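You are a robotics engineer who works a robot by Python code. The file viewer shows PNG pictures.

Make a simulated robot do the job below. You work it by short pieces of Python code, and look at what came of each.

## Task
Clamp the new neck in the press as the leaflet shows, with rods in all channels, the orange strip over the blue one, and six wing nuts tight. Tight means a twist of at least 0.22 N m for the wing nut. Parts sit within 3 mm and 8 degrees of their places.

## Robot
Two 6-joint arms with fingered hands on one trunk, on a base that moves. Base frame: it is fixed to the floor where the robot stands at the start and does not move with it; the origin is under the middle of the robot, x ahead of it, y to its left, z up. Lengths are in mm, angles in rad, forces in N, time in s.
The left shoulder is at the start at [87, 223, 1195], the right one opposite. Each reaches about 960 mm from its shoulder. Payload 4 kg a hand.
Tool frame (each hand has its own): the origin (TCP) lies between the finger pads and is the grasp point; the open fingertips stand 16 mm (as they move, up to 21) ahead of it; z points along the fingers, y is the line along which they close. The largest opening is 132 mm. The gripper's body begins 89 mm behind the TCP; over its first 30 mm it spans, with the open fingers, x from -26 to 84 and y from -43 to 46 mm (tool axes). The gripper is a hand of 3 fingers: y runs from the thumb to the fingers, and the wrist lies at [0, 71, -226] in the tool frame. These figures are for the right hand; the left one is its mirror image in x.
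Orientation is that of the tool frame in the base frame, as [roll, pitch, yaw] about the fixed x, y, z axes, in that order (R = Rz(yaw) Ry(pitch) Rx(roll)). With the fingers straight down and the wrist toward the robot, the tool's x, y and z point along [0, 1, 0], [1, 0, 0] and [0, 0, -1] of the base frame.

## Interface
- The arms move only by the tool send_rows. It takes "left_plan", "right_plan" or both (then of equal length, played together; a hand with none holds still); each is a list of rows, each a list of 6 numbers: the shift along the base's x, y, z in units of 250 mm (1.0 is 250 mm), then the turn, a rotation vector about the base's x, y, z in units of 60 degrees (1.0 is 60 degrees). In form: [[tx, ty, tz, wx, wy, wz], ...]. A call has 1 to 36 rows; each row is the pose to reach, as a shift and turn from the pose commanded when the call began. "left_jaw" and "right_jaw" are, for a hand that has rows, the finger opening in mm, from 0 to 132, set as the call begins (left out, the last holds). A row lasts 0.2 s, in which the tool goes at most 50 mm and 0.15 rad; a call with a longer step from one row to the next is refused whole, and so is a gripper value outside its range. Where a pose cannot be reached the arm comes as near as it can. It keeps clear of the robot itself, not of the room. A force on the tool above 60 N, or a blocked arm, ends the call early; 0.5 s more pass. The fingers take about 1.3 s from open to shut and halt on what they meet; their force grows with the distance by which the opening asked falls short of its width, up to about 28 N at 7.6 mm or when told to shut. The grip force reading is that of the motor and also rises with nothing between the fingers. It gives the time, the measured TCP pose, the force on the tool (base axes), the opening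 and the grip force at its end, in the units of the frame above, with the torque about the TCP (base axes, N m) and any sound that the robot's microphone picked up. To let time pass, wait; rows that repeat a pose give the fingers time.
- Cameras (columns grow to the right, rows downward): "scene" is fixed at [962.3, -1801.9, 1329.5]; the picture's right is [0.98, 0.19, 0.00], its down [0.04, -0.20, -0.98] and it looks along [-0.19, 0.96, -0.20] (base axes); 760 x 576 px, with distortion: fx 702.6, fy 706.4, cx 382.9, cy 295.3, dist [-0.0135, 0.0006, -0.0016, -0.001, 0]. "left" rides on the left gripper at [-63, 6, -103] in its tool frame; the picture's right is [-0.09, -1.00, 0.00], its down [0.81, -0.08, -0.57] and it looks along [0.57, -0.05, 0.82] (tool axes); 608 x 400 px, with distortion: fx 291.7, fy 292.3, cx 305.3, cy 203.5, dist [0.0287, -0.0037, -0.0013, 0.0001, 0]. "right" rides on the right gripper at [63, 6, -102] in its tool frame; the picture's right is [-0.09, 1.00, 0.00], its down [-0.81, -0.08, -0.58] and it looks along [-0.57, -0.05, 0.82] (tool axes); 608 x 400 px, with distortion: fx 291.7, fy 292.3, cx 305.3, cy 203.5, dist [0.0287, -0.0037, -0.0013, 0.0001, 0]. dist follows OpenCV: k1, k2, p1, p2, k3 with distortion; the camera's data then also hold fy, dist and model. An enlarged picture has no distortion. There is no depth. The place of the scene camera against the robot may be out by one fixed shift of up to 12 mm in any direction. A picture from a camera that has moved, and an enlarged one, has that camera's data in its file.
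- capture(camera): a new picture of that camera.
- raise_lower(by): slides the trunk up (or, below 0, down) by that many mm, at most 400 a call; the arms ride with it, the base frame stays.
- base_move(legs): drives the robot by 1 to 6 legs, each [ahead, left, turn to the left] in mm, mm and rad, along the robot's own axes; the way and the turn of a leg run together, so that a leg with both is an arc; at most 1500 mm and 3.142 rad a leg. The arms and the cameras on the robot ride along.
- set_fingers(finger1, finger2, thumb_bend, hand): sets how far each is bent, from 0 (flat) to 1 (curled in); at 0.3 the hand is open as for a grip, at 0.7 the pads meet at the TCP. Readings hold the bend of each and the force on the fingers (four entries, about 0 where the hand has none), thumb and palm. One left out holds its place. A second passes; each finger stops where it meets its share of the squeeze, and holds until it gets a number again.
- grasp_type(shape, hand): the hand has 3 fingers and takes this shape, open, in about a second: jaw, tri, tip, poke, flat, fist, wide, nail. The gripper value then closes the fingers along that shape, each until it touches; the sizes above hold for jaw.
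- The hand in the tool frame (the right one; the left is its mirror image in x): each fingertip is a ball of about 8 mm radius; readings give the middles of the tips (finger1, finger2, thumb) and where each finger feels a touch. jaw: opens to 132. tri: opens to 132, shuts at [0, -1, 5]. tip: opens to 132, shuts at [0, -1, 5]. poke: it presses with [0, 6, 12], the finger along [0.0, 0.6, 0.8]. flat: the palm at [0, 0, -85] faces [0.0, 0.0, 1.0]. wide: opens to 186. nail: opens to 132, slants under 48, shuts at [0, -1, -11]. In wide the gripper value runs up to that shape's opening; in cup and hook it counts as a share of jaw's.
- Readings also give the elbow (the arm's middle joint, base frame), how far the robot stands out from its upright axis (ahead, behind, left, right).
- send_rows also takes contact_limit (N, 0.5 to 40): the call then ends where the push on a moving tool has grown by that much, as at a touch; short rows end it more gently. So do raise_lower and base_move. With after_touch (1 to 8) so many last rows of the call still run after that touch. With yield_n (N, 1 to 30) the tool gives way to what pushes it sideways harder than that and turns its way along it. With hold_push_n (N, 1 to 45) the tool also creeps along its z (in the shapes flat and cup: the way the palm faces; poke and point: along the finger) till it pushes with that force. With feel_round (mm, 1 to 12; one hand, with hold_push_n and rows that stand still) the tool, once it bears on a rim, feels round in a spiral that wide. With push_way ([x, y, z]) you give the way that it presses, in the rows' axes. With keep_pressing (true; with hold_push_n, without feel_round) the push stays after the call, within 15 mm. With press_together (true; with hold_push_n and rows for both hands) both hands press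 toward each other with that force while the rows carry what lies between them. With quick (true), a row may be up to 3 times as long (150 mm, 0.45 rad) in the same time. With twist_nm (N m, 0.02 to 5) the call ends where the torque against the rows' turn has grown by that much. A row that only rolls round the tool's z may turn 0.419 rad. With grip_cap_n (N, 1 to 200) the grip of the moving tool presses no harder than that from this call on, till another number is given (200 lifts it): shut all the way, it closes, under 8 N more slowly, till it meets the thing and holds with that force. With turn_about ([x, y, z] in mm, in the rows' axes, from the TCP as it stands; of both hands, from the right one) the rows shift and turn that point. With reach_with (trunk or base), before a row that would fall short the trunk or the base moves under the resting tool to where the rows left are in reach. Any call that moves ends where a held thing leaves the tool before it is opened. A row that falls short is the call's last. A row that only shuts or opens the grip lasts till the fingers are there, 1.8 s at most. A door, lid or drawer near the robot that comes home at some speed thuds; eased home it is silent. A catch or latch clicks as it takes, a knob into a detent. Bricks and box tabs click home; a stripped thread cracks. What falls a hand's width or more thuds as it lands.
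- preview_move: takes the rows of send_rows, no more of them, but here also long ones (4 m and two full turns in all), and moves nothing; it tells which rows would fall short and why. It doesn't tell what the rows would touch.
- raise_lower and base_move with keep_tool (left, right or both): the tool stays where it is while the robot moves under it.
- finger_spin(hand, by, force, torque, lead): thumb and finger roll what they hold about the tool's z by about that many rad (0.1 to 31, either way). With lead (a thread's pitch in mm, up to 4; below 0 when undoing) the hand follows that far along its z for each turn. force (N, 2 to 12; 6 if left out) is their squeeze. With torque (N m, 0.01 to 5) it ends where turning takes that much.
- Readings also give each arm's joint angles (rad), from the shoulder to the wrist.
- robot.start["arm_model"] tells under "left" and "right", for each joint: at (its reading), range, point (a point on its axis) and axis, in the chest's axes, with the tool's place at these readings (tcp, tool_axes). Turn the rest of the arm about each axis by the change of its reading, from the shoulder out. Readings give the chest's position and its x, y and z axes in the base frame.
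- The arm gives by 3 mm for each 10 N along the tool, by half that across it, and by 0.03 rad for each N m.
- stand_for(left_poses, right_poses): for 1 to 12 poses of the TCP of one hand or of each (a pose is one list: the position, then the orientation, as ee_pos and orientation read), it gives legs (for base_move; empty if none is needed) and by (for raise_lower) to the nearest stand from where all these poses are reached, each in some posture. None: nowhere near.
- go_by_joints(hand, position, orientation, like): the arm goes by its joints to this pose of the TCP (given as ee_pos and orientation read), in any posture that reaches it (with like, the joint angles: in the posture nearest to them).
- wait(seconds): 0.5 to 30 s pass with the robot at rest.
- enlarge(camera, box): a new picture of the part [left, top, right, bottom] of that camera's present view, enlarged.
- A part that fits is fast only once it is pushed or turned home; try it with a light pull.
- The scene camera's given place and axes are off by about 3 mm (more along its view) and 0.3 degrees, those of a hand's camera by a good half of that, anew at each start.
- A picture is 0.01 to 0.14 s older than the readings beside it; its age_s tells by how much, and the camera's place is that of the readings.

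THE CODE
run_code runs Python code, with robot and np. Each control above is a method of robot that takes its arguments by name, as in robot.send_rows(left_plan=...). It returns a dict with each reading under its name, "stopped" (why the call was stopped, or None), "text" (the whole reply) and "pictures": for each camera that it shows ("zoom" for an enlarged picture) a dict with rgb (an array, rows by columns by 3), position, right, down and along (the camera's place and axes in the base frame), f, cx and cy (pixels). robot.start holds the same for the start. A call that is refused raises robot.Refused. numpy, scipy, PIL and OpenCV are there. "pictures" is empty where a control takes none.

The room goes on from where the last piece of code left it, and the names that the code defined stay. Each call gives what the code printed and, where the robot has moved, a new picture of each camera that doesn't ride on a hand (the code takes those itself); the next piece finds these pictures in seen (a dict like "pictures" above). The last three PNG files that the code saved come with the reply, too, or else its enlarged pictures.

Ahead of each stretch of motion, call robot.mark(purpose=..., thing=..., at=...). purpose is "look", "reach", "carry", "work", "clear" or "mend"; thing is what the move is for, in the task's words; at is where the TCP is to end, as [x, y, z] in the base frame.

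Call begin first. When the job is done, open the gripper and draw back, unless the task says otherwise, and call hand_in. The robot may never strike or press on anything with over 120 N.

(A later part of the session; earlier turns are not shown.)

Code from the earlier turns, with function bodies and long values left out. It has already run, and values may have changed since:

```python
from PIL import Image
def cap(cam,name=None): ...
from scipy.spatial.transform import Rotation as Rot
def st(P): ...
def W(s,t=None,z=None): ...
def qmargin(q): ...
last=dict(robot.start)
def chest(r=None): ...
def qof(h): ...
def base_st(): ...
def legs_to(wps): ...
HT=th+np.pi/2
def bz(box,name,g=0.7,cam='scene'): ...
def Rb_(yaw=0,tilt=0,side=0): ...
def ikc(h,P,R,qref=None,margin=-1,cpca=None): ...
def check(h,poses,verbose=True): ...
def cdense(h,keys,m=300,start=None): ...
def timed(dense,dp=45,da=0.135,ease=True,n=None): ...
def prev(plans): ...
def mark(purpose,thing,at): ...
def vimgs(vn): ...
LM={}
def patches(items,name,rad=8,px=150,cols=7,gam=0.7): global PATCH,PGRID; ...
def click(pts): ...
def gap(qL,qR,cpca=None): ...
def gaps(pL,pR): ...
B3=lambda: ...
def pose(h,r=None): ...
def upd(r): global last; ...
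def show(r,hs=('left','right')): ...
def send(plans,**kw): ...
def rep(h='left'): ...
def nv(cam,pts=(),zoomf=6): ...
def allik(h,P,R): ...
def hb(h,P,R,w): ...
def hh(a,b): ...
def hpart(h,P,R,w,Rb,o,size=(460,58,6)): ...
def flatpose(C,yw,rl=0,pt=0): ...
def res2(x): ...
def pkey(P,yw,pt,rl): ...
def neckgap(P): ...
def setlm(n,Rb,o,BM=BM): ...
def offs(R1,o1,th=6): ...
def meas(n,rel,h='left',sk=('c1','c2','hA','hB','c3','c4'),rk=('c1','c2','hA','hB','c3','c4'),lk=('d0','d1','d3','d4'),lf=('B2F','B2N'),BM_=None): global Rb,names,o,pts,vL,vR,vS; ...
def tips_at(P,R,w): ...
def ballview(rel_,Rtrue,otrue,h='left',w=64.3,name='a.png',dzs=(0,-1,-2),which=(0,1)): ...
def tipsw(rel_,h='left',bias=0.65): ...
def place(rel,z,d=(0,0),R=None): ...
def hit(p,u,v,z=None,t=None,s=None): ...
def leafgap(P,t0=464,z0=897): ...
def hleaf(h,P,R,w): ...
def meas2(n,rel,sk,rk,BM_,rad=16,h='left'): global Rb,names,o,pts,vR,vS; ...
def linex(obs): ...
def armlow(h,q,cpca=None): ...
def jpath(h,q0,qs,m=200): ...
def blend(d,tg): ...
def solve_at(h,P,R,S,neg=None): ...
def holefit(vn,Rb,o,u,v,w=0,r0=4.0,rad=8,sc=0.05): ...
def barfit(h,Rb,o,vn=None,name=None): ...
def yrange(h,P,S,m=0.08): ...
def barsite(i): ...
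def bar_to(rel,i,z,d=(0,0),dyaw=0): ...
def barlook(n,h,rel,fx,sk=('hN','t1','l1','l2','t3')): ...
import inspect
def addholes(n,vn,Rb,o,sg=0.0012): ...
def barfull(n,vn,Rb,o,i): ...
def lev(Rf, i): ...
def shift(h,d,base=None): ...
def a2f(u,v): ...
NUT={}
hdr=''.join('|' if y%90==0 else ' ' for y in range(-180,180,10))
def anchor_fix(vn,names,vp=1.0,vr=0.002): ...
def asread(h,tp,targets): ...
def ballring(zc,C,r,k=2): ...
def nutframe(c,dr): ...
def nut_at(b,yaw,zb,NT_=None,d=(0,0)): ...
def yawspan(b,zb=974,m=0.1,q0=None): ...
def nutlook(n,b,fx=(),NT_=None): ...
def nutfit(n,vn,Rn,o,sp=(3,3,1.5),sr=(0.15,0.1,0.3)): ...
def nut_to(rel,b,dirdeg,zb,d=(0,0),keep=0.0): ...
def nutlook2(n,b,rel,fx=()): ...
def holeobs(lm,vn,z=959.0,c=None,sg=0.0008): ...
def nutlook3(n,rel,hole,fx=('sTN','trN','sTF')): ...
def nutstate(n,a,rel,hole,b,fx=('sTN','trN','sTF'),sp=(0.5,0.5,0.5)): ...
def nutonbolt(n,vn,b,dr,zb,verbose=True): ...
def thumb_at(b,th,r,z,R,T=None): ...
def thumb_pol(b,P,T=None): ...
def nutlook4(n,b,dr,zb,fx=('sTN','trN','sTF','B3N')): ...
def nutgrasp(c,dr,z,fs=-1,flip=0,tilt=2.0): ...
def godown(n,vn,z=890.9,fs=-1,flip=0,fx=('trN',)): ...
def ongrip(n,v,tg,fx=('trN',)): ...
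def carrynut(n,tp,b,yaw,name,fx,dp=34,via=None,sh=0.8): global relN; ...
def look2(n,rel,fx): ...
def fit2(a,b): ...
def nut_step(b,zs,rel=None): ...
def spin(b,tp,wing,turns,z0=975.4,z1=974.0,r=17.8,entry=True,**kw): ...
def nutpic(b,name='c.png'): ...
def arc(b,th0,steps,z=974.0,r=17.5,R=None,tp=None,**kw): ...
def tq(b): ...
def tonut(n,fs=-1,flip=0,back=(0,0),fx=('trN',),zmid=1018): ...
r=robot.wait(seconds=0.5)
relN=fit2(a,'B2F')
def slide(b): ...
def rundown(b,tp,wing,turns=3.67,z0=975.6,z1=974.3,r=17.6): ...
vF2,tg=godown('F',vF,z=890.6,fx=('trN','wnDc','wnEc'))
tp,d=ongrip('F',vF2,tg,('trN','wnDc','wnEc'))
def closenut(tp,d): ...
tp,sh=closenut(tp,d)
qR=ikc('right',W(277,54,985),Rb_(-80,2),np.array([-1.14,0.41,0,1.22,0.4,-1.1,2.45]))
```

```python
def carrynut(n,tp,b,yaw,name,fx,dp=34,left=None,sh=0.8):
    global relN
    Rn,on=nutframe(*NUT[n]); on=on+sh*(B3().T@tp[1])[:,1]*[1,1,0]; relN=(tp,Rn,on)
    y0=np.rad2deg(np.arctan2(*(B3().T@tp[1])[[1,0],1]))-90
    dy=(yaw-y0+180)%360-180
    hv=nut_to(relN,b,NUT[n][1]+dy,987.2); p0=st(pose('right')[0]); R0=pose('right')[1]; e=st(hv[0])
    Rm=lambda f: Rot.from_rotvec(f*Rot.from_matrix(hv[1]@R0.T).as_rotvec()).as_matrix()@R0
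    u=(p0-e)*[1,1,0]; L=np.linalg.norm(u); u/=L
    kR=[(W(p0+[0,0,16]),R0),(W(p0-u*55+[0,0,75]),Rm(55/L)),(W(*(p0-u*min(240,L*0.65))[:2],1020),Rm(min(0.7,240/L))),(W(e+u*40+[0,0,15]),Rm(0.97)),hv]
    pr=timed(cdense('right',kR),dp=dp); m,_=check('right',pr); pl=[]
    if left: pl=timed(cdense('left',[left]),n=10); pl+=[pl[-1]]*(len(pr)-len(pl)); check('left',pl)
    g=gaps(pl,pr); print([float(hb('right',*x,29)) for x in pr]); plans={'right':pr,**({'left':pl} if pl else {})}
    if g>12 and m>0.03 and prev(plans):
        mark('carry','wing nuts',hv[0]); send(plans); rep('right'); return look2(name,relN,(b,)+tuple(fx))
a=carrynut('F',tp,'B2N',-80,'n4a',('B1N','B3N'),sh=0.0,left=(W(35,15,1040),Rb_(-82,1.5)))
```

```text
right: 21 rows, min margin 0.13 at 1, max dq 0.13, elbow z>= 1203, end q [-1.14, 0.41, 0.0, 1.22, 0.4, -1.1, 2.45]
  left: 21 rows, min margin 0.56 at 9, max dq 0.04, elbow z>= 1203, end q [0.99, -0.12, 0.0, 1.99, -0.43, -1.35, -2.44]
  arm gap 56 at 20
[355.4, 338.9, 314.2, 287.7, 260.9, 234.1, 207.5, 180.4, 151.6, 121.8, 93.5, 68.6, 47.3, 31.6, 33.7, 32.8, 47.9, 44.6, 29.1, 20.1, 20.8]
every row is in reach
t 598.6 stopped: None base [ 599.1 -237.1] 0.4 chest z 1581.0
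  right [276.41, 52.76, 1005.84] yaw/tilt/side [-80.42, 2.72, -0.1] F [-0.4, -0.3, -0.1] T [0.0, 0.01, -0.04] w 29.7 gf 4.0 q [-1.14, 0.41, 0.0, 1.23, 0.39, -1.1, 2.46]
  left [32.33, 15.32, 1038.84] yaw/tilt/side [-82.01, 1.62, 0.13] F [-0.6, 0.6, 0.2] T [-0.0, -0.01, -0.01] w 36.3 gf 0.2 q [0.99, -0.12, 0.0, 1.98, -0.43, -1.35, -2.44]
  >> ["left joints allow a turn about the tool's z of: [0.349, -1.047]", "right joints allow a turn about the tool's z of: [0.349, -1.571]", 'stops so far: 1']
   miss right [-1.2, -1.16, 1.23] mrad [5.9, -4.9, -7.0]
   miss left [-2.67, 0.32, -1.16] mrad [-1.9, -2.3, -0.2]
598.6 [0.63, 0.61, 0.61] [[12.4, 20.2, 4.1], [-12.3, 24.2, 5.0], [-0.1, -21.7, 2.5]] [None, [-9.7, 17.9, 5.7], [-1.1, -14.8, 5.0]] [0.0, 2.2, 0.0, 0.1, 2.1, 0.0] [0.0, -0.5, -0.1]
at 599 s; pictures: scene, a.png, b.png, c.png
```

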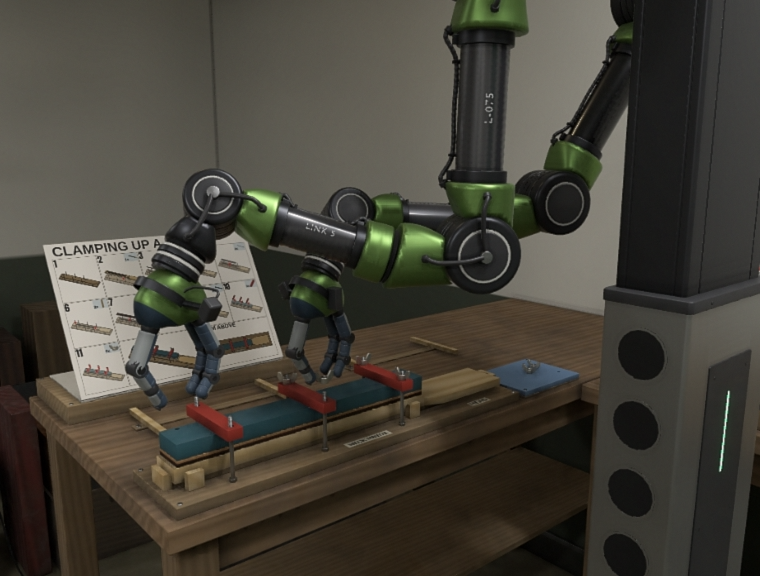

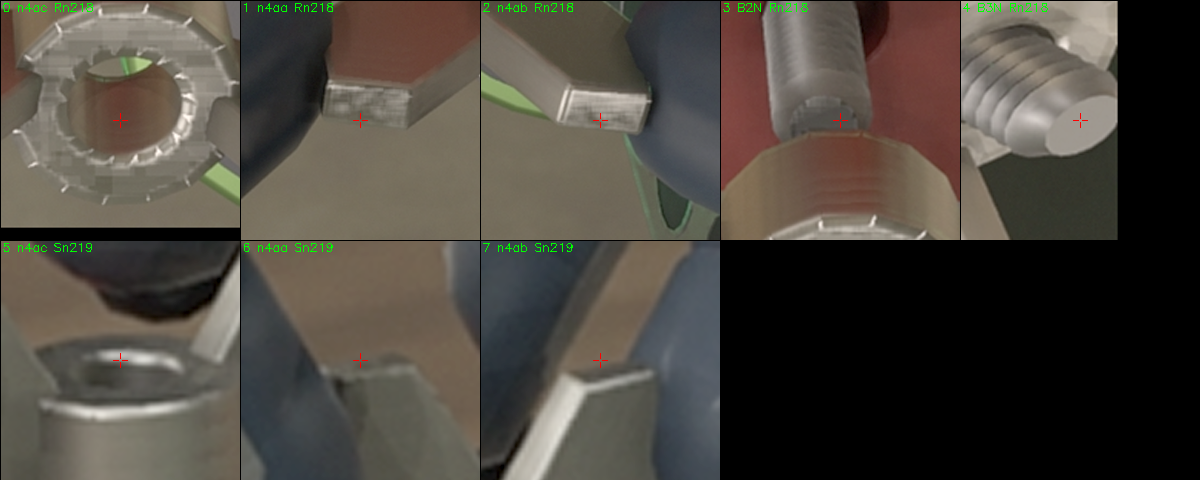

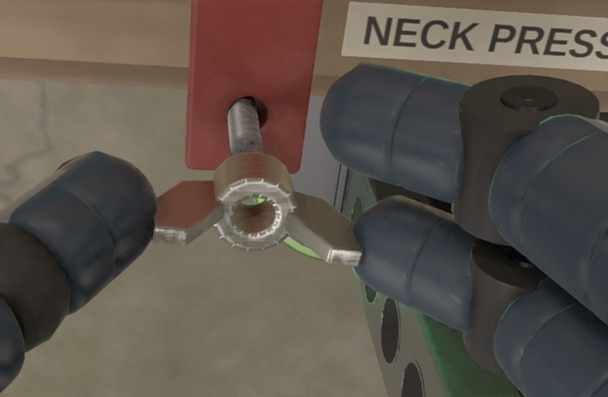

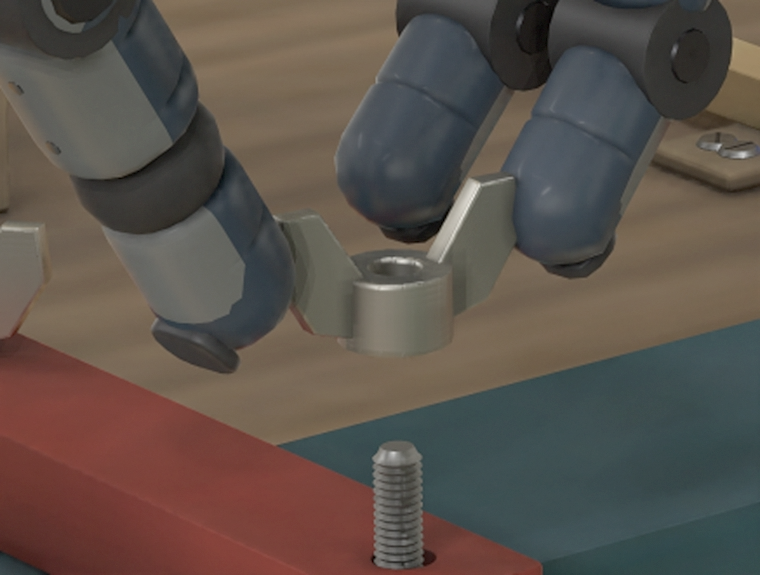

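```python
click([(125,105),(367,105),(604,111),(824,124),(1080,125),(133,371),(610,377)]); relN=fit2(a,'B2N')
holeX,ha=holeobs('h2N',a[1],z=959.3,c=st(LM['B2N'])); LM['h2N']=holeX; print(st(holeX).round(2),ha)
off_=relN[2]-st(LM['B2N'])
if np.hypot(*off_[:2])<4 and 8<off_[2]<18:
    send({'right':nut_step('B2N',(980.5,975.4))}); rep('right'); a=look2('n4b',relN,('h2N','B3N'))
```

```text
res [0.1, 0.2, -0.6, 0.3, -0.4, -0.1, 0.2, -0.2, 0.9, -0.4, 0.4, 0.0, -0.2, -0.0] {'Rn218': [0.89, -0.34, 0.81]}
off bolt [0.01, -0.24, 13.19] axis [-0.002, -0.023, 1.0] dir -5.7 in tool [-5.17, 0.23, 17.81]
[280.1  48.2 959.3] [0.9 0.1 4. ]
t 600.3 stopped: None base [ 599.1 -237.1] 0.4 chest z 1581.0
  right [278.16, 54.94, 993.58] yaw/tilt/side [-80.31, 2.51, -0.16] F [-0.3, 0.7, -0.5] T [-0.03, -0.02, 0.01] w 28.9 gf 3.7 q [-1.14, 0.41, 0.0, 1.19, 0.4, -1.07, 2.44]
  >> ["right joints allow a turn about the tool's z of: [0.349, -1.396]", 'stops so far: 1']
   miss right [1.76, 1.93, -0.44] mrad [0.4, 3.8, 1.9]
600.3 [0.63, 0.61, 0.61] [[12.4, 20.2, 4.1], [-12.9, 22.6, 5.3], [0.5, -23.0, 4.3]] [None, [-10.2, 17.1, 6.3], [-1.8, -16.3, 5.2]] [0.0, 2.2, 0.0, 0.0, 2.2, 0.0] [-0.7, 0.2, -0.5]
at 600 s; pictures: scene, a.png, b.png, c.png
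```

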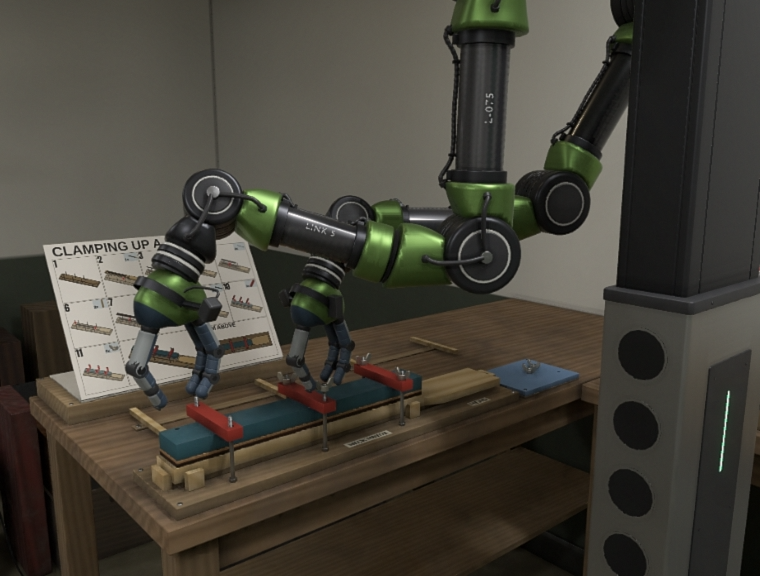

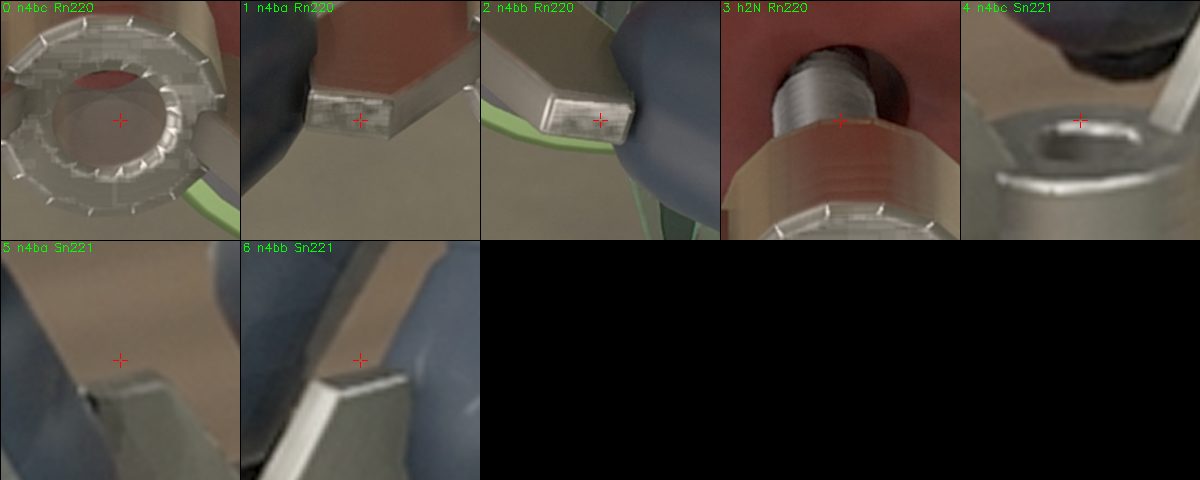

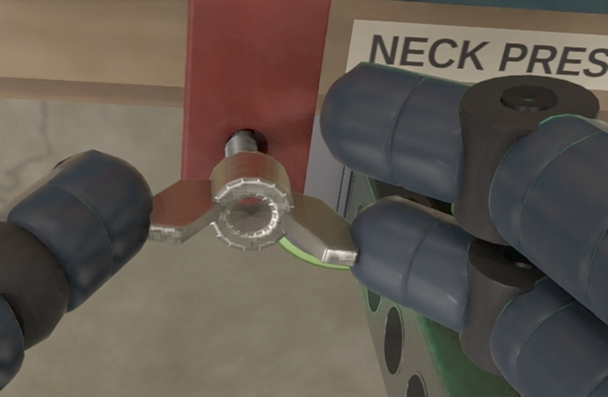

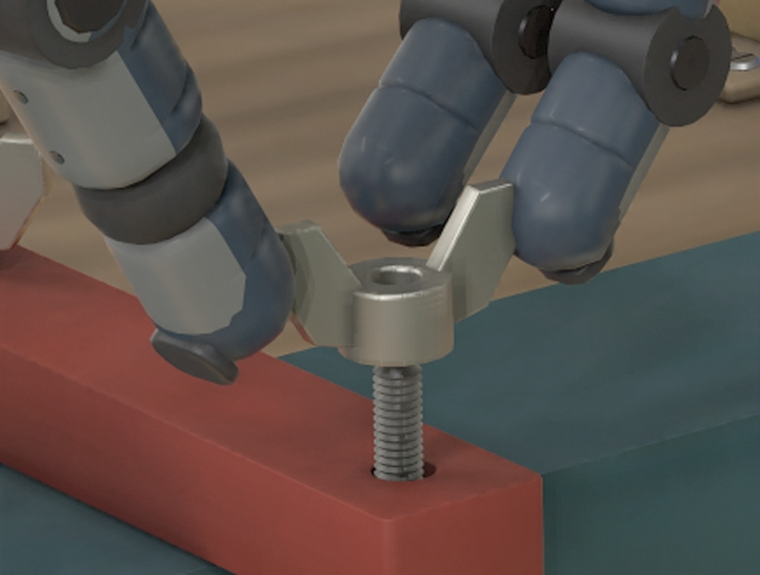

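```python
click([(108,118),(348,115),(588,119),(842,102),(1089,141),(126,383),(363,383)]); relN=fit2(a,'B2N')
tp=slide('B2N')
```

```text
res [0.2, 0.1, -0.4, 0.3, 0.3, 0.1, -0.3, 0.1, -0.5, -0.3, 0.7, -0.6, 0.0, 0.2] {'Rn220': [-0.09, 0.83, 0.82]}
off bolt [0.22, 0.43, 0.91] axis [-0.005, -0.013, 1.0] dir -5.7 in tool [-5.48, -0.42, 18.44]
t 601.6 stopped: None base [ 599.1 -237.1] 0.4 chest z 1581.0
  right [276.92, 54.13, 986.51] yaw/tilt/side [-80.4, 2.47, -0.13] F [-0.2, 0.3, 0.3] T [0.02, -0.04, 0.0] w 28.9 gf 3.9 q [-1.14, 0.41, 0.0, 1.17, 0.4, -1.05, 2.44]
  >> ["right joints allow a turn about the tool's z of: [0.349, -1.396]", 'stops so far: 1']
   miss right [-1.01, -0.39, -0.12] mrad [-0.6, 0.5, -1.6]
601.6 [0.63, 0.61, 0.61] [[12.4, 20.2, 4.1], [-12.9, 22.6, 5.3], [0.5, -23.0, 4.3]] [None, [-10.5, 17.6, 6.6], [-1.6, -15.3, 5.0]] [0.0, 2.1, 0.0, 0.0, 2.2, 0.0] [-0.4, 0.0, 0.3]
at 602 s; pictures: scene, b.png, c.png
```

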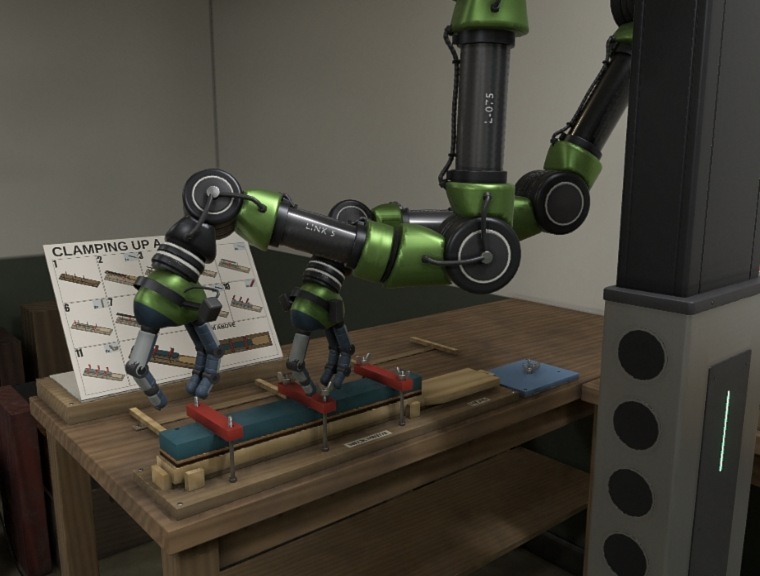

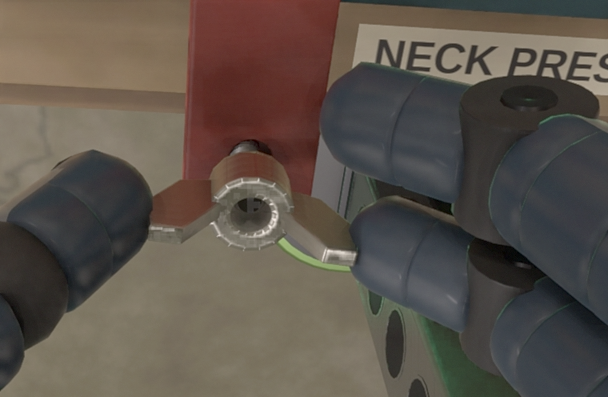

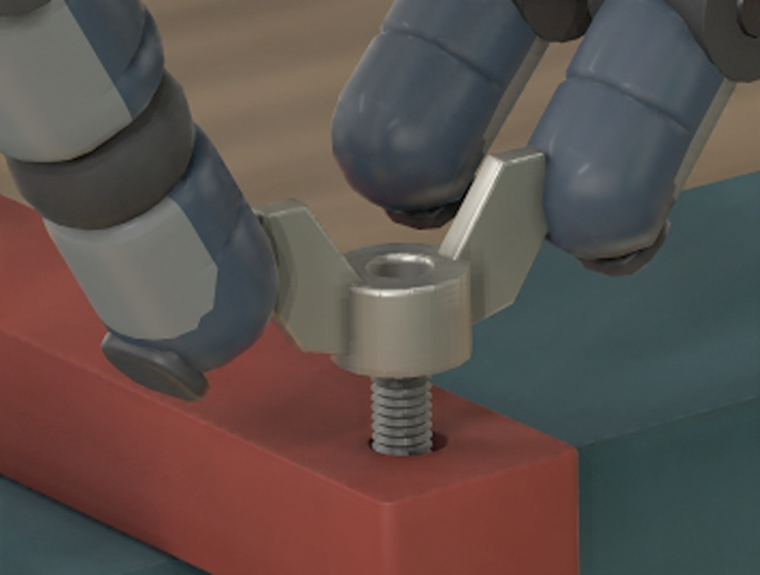

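```python
TH=np.array([0,-33.3,4.3])
thE=rundown('B2N',tp,174.3,turns=3.83); print(thE,thE%360); bz([265,355,355,422],'c.png')
```

```text
t 602.8 stopped: None base [ 599.1 -237.1] 0.4 chest z 1581.0
  right [277.0, 54.11, 986.41] yaw/tilt/side [-80.4, 2.45, -0.14] F [-0.4, 0.2, -0.7] T [0.01, -0.01, 0.04] w 49.4 gf 0.0 q [-1.14, 0.41, 0.0, 1.17, 0.4, -1.05, 2.44]
  >> ["right joints allow a turn about the tool's z of: [0.349, -1.396]", 'stops so far: 1']
   miss right [0.08, -0.02, -0.1] mrad [0.1, 0.5, -0.1]
  right: 49 rows, min margin 0.55 at 1, max dq 0.05, elbow z>= 1230, end q [-1.14, 0.29, 0.0, 1.32, 0.4, -1.07, 2.45]
  arm gap 53 at 0
t 610.0 stopped: None base [ 599.1 -237.1] 0.4 chest z 1579.6
  right [326.3, 64.4, 982.36] yaw/tilt/side [-80.44, 2.56, -0.0] F [-1.2, 2.3, 0.2] T [0.02, -0.01, -0.07] w 46.9 gf 0.0 q [-1.08, 0.29, 0.0, 1.33, 0.43, -1.11, 2.4]
  >> ["right joints allow a turn about the tool's z of: [0.349, -2.443]", 'stops so far: 1']
   miss right [0.35, 0.89, 2.1] mrad [-2.1, -2.3, -0.7]
610.0 [0.55, 0.55, 0.56] [[12.2, 31.9, 5.1], [-11.8, 33.1, 5.1], [0.2, -32.3, 3.5]] [None, None, [-8.1, -34.8, 0.8]] [0.1, 0.0, 0.1, 0.1, 2.2, 0.0] [-2.6, 0.5, 0.2]
t 614.0 stopped: None base [ 599.1 -237.2] 0.4 chest z 1579.3
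  right [314.79, 36.72, 980.04] yaw/tilt/side [-80.24, 2.66, 0.08] F [2.7, 0.3, 0.3] T [0.03, -0.02, 0.01] w 47.5 gf 0.1 q [-1.14, 0.29, 0.0, 1.32, 0.39, -1.09, 2.46]
  >> ["right joints allow a turn about the tool's z of: [0.349, -2.269]", 'stops so far: 1']
   miss right [3.12, -0.94, -1.87] mrad [-1.0, -1.9, 3.4]
614.0 [0.55, 0.55, 0.56] [[12.2, 31.9, 5.1], [-11.8, 33.1, 5.1], [0.2, -32.3, 3.5]] [None, None, [4.6, -40.0, 7.2]] [0.0, 0.1, 0.0, 0.0, 2.3, 0.0] [1.4, 2.3, 0.3]
   torque about bolt from wrist sensor 0.052 from touch point 0.035 touch r 14.1 z 971.0
-1168.7 271.29999999999995
at 615 s; pictures: scene, b.png, a.png, c.png
```

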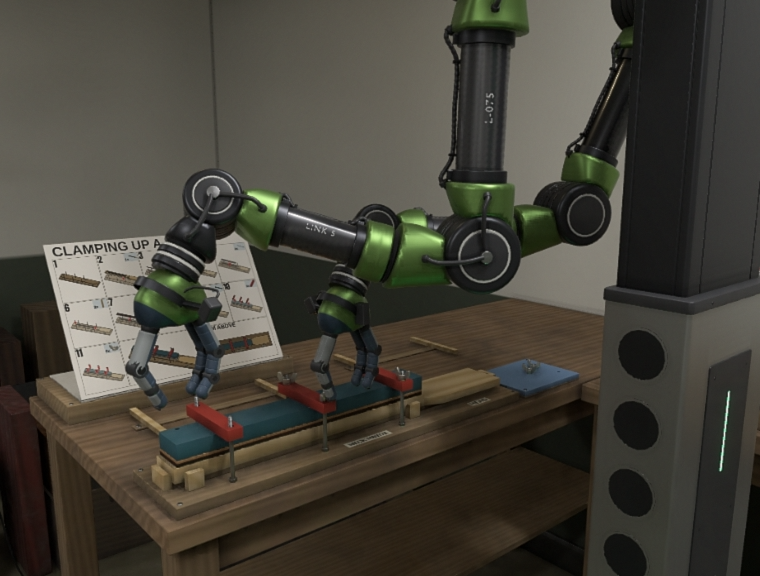

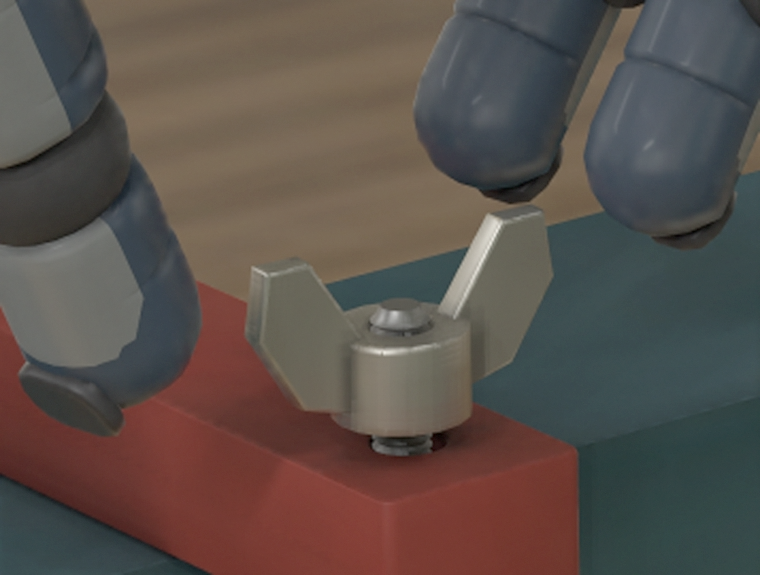

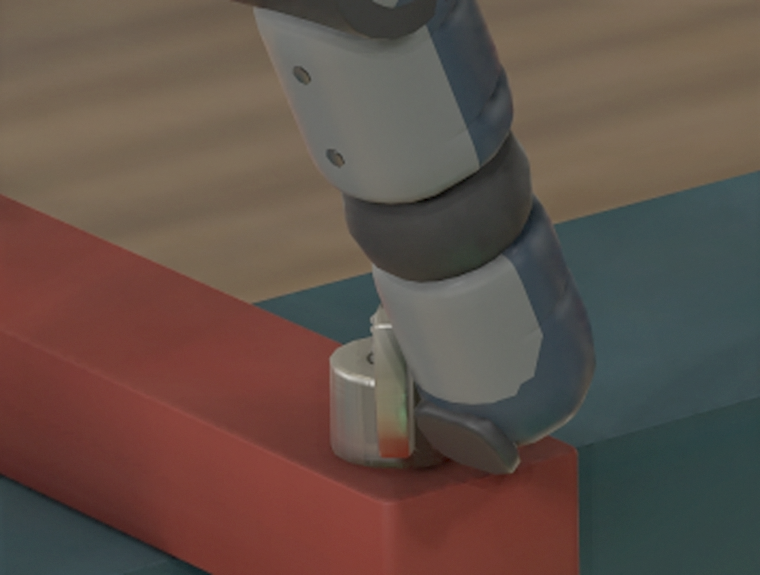

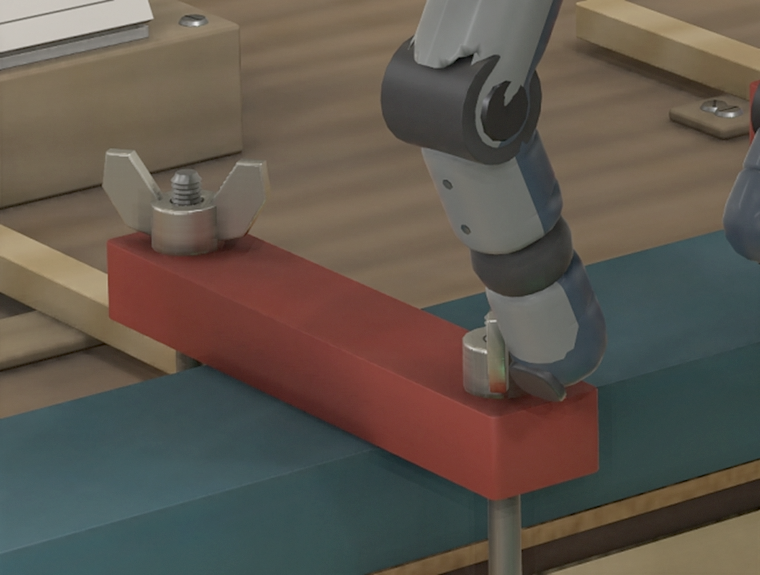

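```python
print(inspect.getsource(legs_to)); S=(420,-245); cz=chest()[0][2]; print(' '*26+hdr)
for nm,P in [('B1N',(119,48,985)),('B1F',(117,158,985)),('B1Fhi',(117,158,1005)),('B2N',(315,48,980)),('B2F',(315,152,980)),('B3N',(475,48,980)),('B3F',(475,152,980)),('E',(882,110,890)),('Ehi',(882,110,910)),('D',(850,98,890)),('mid',(600,120,1020))]:
    print('   %-22s'%nm,yrange('right',P,(*S,cz)))
print(legs_to(*S)); print(last['text'][-330:])
```

```text
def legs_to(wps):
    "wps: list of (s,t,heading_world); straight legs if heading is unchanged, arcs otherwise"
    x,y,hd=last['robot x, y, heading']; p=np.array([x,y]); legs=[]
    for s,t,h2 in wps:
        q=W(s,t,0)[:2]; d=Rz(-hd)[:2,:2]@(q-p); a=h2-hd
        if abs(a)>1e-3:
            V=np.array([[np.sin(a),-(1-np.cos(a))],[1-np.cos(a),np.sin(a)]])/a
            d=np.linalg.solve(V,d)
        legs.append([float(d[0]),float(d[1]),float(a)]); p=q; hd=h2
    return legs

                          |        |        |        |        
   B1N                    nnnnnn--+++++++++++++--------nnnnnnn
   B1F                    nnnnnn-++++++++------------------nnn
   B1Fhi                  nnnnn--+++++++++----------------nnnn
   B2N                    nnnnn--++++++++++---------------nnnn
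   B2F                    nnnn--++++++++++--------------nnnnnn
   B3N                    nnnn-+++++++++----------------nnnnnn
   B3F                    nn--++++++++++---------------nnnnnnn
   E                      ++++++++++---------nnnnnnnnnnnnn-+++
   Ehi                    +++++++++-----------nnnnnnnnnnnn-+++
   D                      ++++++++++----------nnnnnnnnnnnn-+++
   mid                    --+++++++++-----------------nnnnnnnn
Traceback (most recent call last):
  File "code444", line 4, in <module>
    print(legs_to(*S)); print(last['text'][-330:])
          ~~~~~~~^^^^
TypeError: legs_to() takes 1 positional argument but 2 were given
at 615 s; pictures: none, as the robot has not moved
```

```python
hv=nutgrasp(*NUT['E'],935); p0=st(pose('right')[0]); R0=pose('right')[1]; e=st(hv[0])
Rm=lambda f: Rot.from_rotvec(f*Rot.from_matrix(hv[1]@R0.T).as_rotvec()).as_matrix()@R0
kR=[(W(p0+[3,0,6]),R0),(W(p0+[3,0,26]),R0),(W(365,48,1020),Rm(0.05)),(W(520,75,1020),Rm(0.25)),(W(800,112,985),Rm(0.8)),hv]
pr=timed(cdense('right',kR)); m,qe=check('right',pr); g=gaps([],pr); print([st(x[0]).round().tolist() for x in pr])
if g>12 and m>0.03 and prev({'right':pr}):
    mark('reach','wing nuts',hv[0]); send({'right':pr},right_jaw=44); cap('right','b.png'); print(legs_to([(420,-245,HT)])); bz([265,355,355,422],'c.png')
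```

```text
right: 16 rows, min margin 0.42 at 6, max dq 0.16, elbow z>= 1204, end q [0.38, -0.42, 0.0, 1.93, 0.45, -1.0, 2.35]
  arm gap 57 at 0
[[318.0, 37.0, 1005.0], [355.0, 46.0, 1019.0], [397.0, 54.0, 1020.0], [439.0, 62.0, 1020.0], [481.0, 69.0, 1020.0], [523.0, 76.0, 1020.0], [566.0, 82.0, 1019.0], [608.0, 90.0, 1016.0], [650.0, 97.0, 1012.0], [692.0, 103.0, 1006.0], [733.0, 108.0, 999.0], [773.0, 111.0, 991.0], [812.0, 112.0, 981.0], [848.0, 112.0, 961.0], [872.0, 111.0, 943.0], [882.0, 110.0, 935.0]]
every row is in reach
t 618.9 stopped: None base [ 599.1 -237.1] 0.4 chest z 1579.4
  right [880.63, 111.04, 936.42] yaw/tilt/side [-165.09, 1.79, -0.15] F [-0.2, -0.4, 0.1] T [-0.01, -0.03, 0.02] w 44.6 gf 0.0 q [0.37, -0.43, 0.0, 1.93, 0.45, -0.99, 2.37]
  >> ["right joints allow a turn about the tool's z of: [0.349, -1.571]", 'stops so far: 1']
   miss right [-1.2, 0.83, 1.41] mrad [4.3, -1.6, -1.3]
[[-7.296544390770478, 179.0817620260958, -0.006505716555963659]]
at 619 s; pictures: scene, b.png, c.png
```

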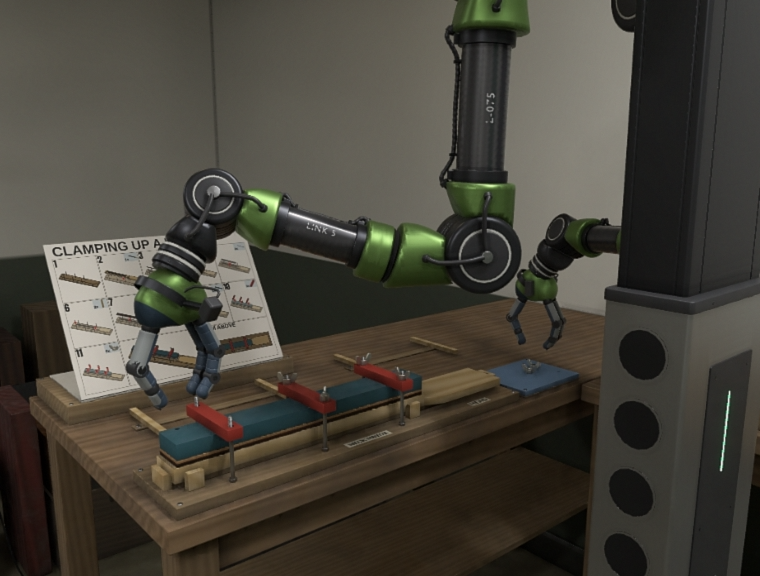

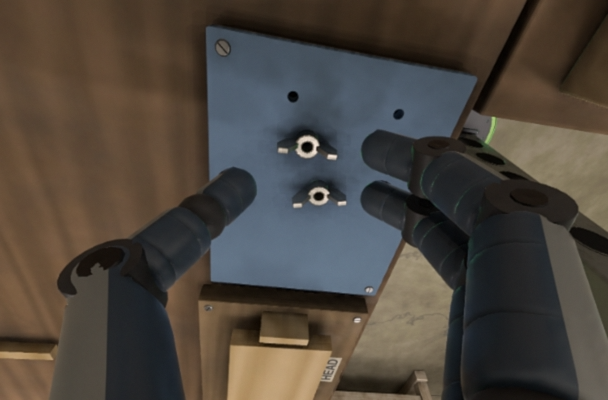

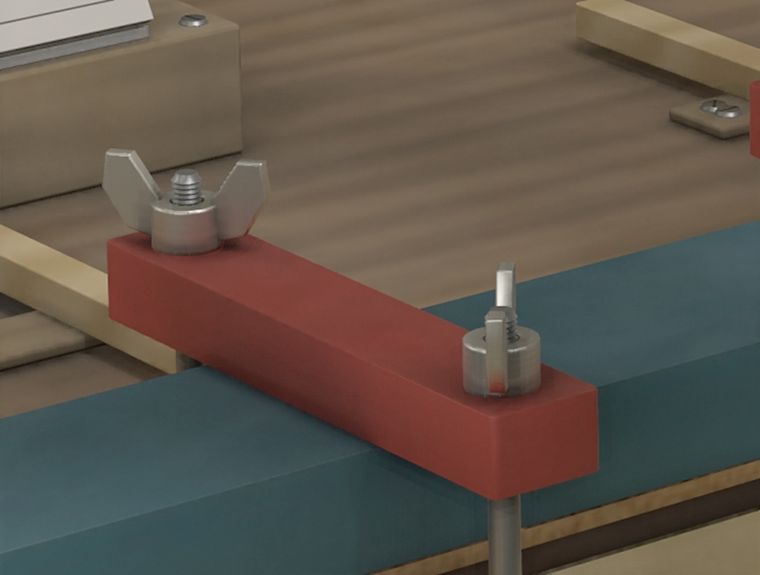

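```python
mark('reach','wing nuts',pose('right')[0])
r=robot.base_move(legs=[[-7.3,179.0,0.0]],keep_tool='right'); upd(r); show(); print(r['stopped']); cp,ca=chest()
vE=nv('right',[LM['wnE'+k] for k in 'cab']+[LM[k] for k in ('trF','trN','wnDc')],zoomf=5)
patches([('wnE'+k,vE) for k in 'cab']+[(k,vE) for k in ('trF','trN','wnDc')],'a.png',rad=8,px=200,cols=6); Image.fromarray(vimgs(vE)[0]['rgb']).save('b.png')
```

```text
Traceback (most recent call last):
  File "code446", line 2, in <module>
    r=robot.base_move(legs=[[-7.3,179.0,0.0]],keep_tool='right'); upd(r); show(); print(r['stopped']); cp,ca=chest()
                                                                          ~~~~^^
TypeError: show() missing 1 required positional argument: 'r'
at 623 s; pictures: scene
```

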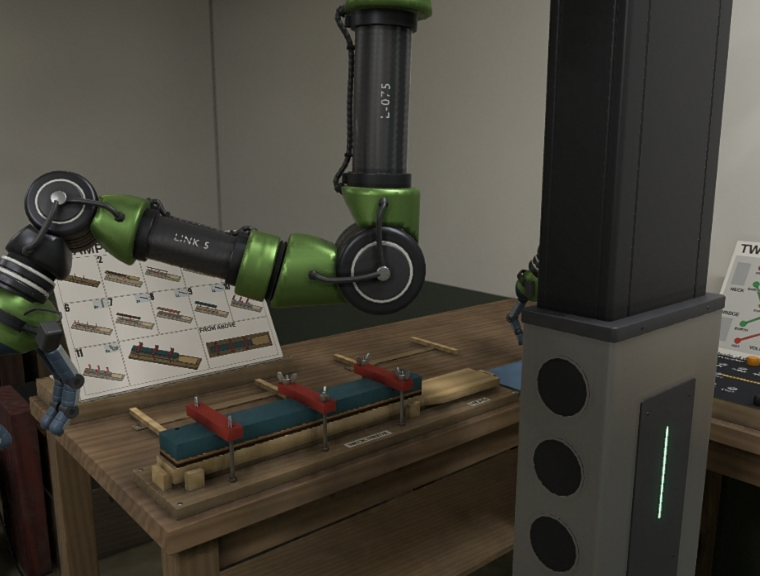

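```python
show(r); print(r['stopped'],base_st(),st(pose('right')[0]),st(pose('left')[0])); cp,ca=chest()
vE=nv('right',[LM['wnE'+k] for k in 'cab']+[LM[k] for k in ('trF','trN','wnDc')],zoomf=5)
patches([('wnE'+k,vE) for k in 'cab']+[(k,vE) for k in ('trF','trN','wnDc')],'a.png',rad=10,px=200,cols=6); Image.fromarray(vimgs(vE)[0]['rgb']).save('b.png')
```

```text
t 623.3 stopped: None base [ 414.4 -246.3] 0.1 chest z 1578.3
  left [-144.36, 7.41, 1038.75] yaw/tilt/side [-82.19, 1.44, 0.11] F [0.3, 1.0, -0.2] T [0.0, 0.0, 0.03] w 36.3 gf 0.1 q [0.99, -0.11, 0.0, 1.98, -0.43, -1.35, -2.44]
  right [880.95, 110.53, 935.03] yaw/tilt/side [-165.08, 1.72, -0.15] F [0.1, 0.5, -0.4] T [0.01, -0.02, 0.03] w 44.6 gf 0.1 q [0.88, -0.13, 0.0, 1.69, 0.62, -1.3, 1.91]
  >> ['stops so far: 1']
None (array([ 414.4, -246.3]), 2.473) [880.9 110.5 935. ] [-144.4    7.4 1038.8]
at 623 s; pictures: a.png, b.png
```

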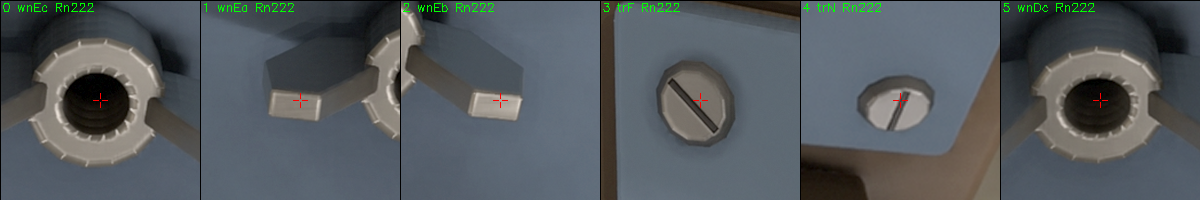

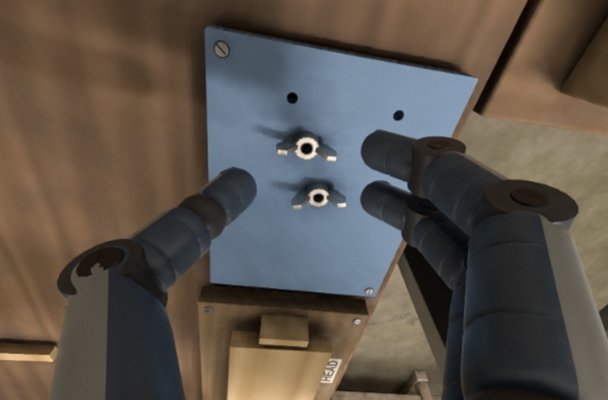

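```python
click([(96,103),(295,105),(495,105),(693,105),(898,111),(1097,106)]); anchor_fix(vE,('wnEc','wnEa','wnEb','trF','trN','wnDc'))
vE2,tg=godown('E',vE,z=890.6,fx=('trF','trN','wnDc'))
```

```text
Rn222 6 pts [0.11, -0.61, 0.58] [1.9, -0.6, 0.7] res [-0.4, 1.4, -0.1, 0.0, 0.6, 0.0, 0.5, -0.8, 0.2, -0.8, -0.7, 0.2]
t 625.5 stopped: None base [ 414.4 -246.3] 0.2 chest z 1578.3
  right [880.73, 110.16, 891.65] yaw/tilt/side [-165.07, 1.86, -0.02] F [0.1, -0.2, 0.1] T [0.03, -0.02, 0.01] w 44.6 gf 0.0 q [0.88, -0.1, 0.0, 1.54, 0.65, -1.2, 1.83]
  >> ["right joints allow a turn about the tool's z of: [0.873, -1.571]", 'stops so far: 1']
   miss right [-0.91, -0.53, 0.3] mrad [2.9, -1.7, -1.9]
625.5 [0.57, 0.57, 0.56] [[12.5, 30.4, 5.7], [-12.6, 29.1, 5.4], [-0.4, -30.9, 4.1]] None [0.1, 0.1, 0.0, 0.0, 0.0, 0.1] [0.2, 0.0, 0.1]
at 626 s; pictures: scene, a.png, b.png
```

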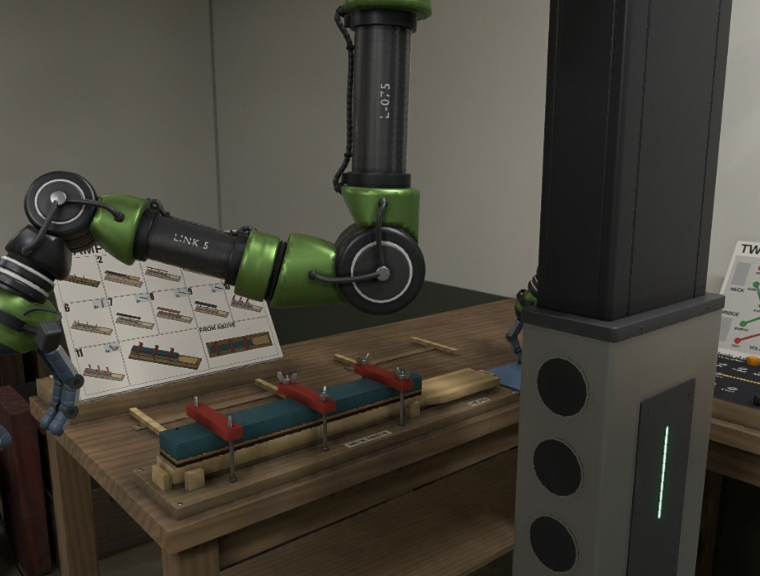

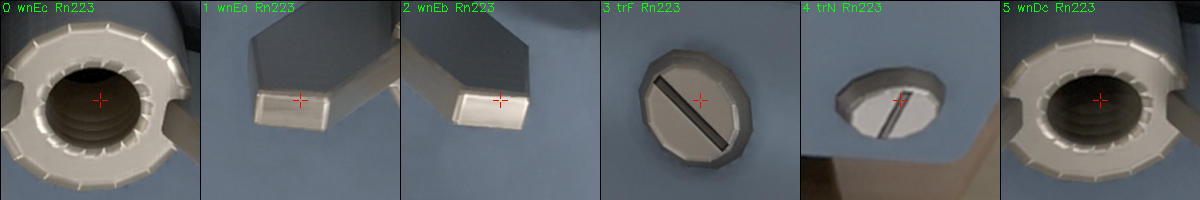

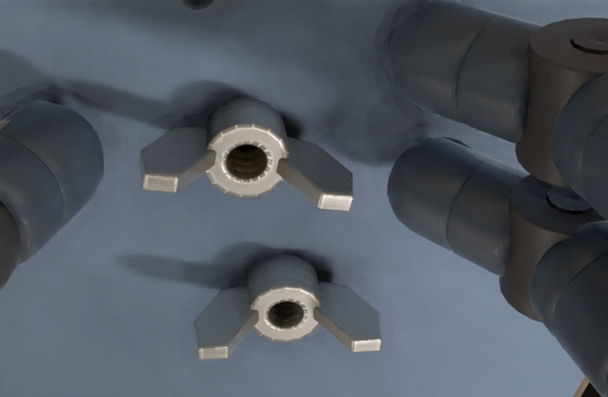

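```python
click([(93,108),(291,109),(490,110),(690,113),(895,113),(1095,109)]); tp,d=ongrip('E',vE2,tg,('trF','trN','wnDc')); tp,sh=closenut(tp,d)
```

```text
Rn223 6 pts [0.06, -0.86, -0.05] [1.5, -1.0, 1.3] res [-0.7, 0.9, 0.3, 0.4, 0.8, -0.3, 0.7, -1.0, 0.2, -0.6, -1.3, 0.5]
to go [ 0.4  0.6 -0.7] rot [-0.2  0.1  0.1]
t 626.8 stopped: None base [ 414.4 -246.3] 0.2 chest z 1580.4
  right [882.32, 110.85, 891.08] yaw/tilt/side [-165.16, 1.8, -0.08] F [0.1, -0.3, -0.3] T [-0.01, -0.01, -0.01] w 30.2 gf 4.0 q [0.88, -0.1, 0.0, 1.53, 0.65, -1.2, 1.83]
  >> ["right joints allow a turn about the tool's z of: [0.873, -1.571]", 'stops so far: 1']
   miss right [1.35, -0.54, 0.17] mrad [1.3, -0.7, -1.6]
626.8 [0.63, 0.61, 0.61] [[12.1, 20.7, 3.7], [-11.9, 23.1, 5.5], [0.8, -24.3, 3.1]] [None, [-10.2, 17.1, 5.8], [-2.4, -15.6, 4.8]] [0.0, 2.2, 0.1, 0.1, 2.3, 0.0] [0.3, -0.1, -0.3]
at 627 s; pictures: scene, b.png
```

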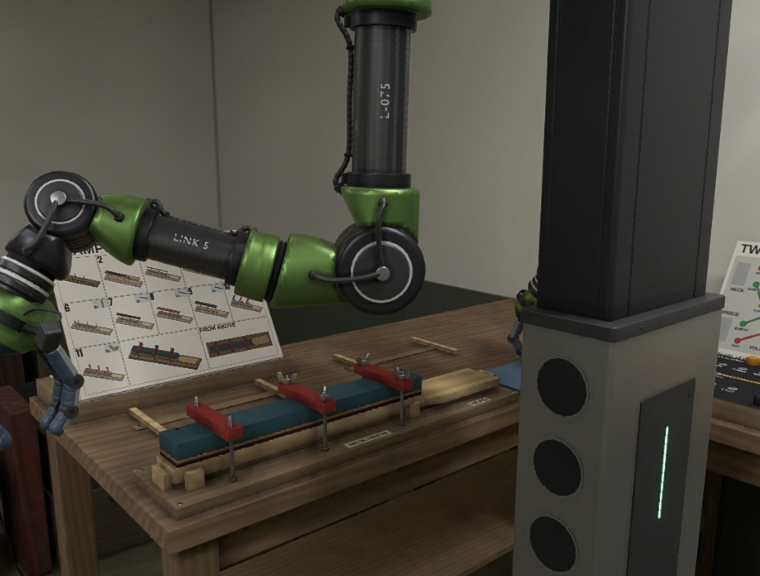

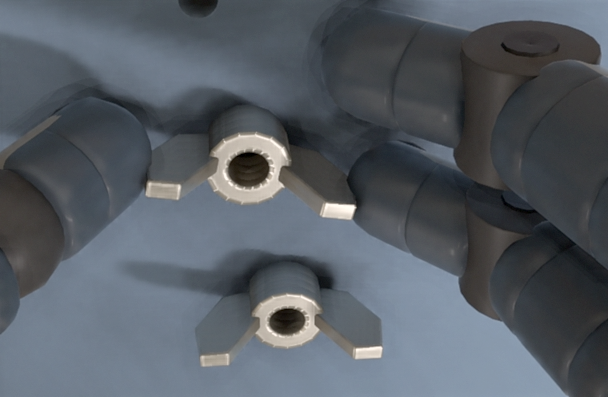

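```python
a=carrynut('E',tp,'B1F',-80,'n5a',('B1N','sHN','B2N'),sh=0.0,dp=36)
```

```text
right: 25 rows, min margin 0.43 at 8, max dq 0.14, elbow z>= 1204, end q [-0.94, 0.54, 0.0, 1.01, 0.52, -1.1, 2.21]
  arm gap 135 at 24
[410.0, 394.5, 365.1, 333.5, 301.3, 268.6, 235.1, 201.1, 166.4, 132.2, 99.8, 71.1, 45.5, 31.0, 33.1, 36.5, 58.2, 35.5, 30.5, 32.1, 45.5, 47.3, 30.0, 20.3, 21.0]
every row is in reach
t 632.5 stopped: None base [ 414.4 -246.3] 0.2 chest z 1579.9
  right [118.12, 159.47, 1004.22] yaw/tilt/side [-79.76, 2.29, 0.15] F [0.3, 0.9, -0.2] T [0.01, -0.03, 0.02] w 29.9 gf 4.1 q [-0.94, 0.55, 0.0, 1.0, 0.52, -1.11, 2.21]
  >> ["right joints allow a turn about the tool's z of: [0.524, -0.873]", 'stops so far: 1']
   miss right [0.56, 1.5, -0.38] mrad [-3.3, -8.1, 4.1]
632.5 [0.63, 0.61, 0.61] [[12.1, 20.7, 3.7], [-11.9, 23.1, 5.5], [0.8, -24.3, 3.1]] [None, [-10.6, 15.7, 6.7], [-1.7, -16.5, 5.4]] [0.0, 2.3, 0.1, 0.0, 2.4, 0.0] [-0.5, 0.8, -0.2]
at 633 s; pictures: scene, a.png, b.png, c.png
```

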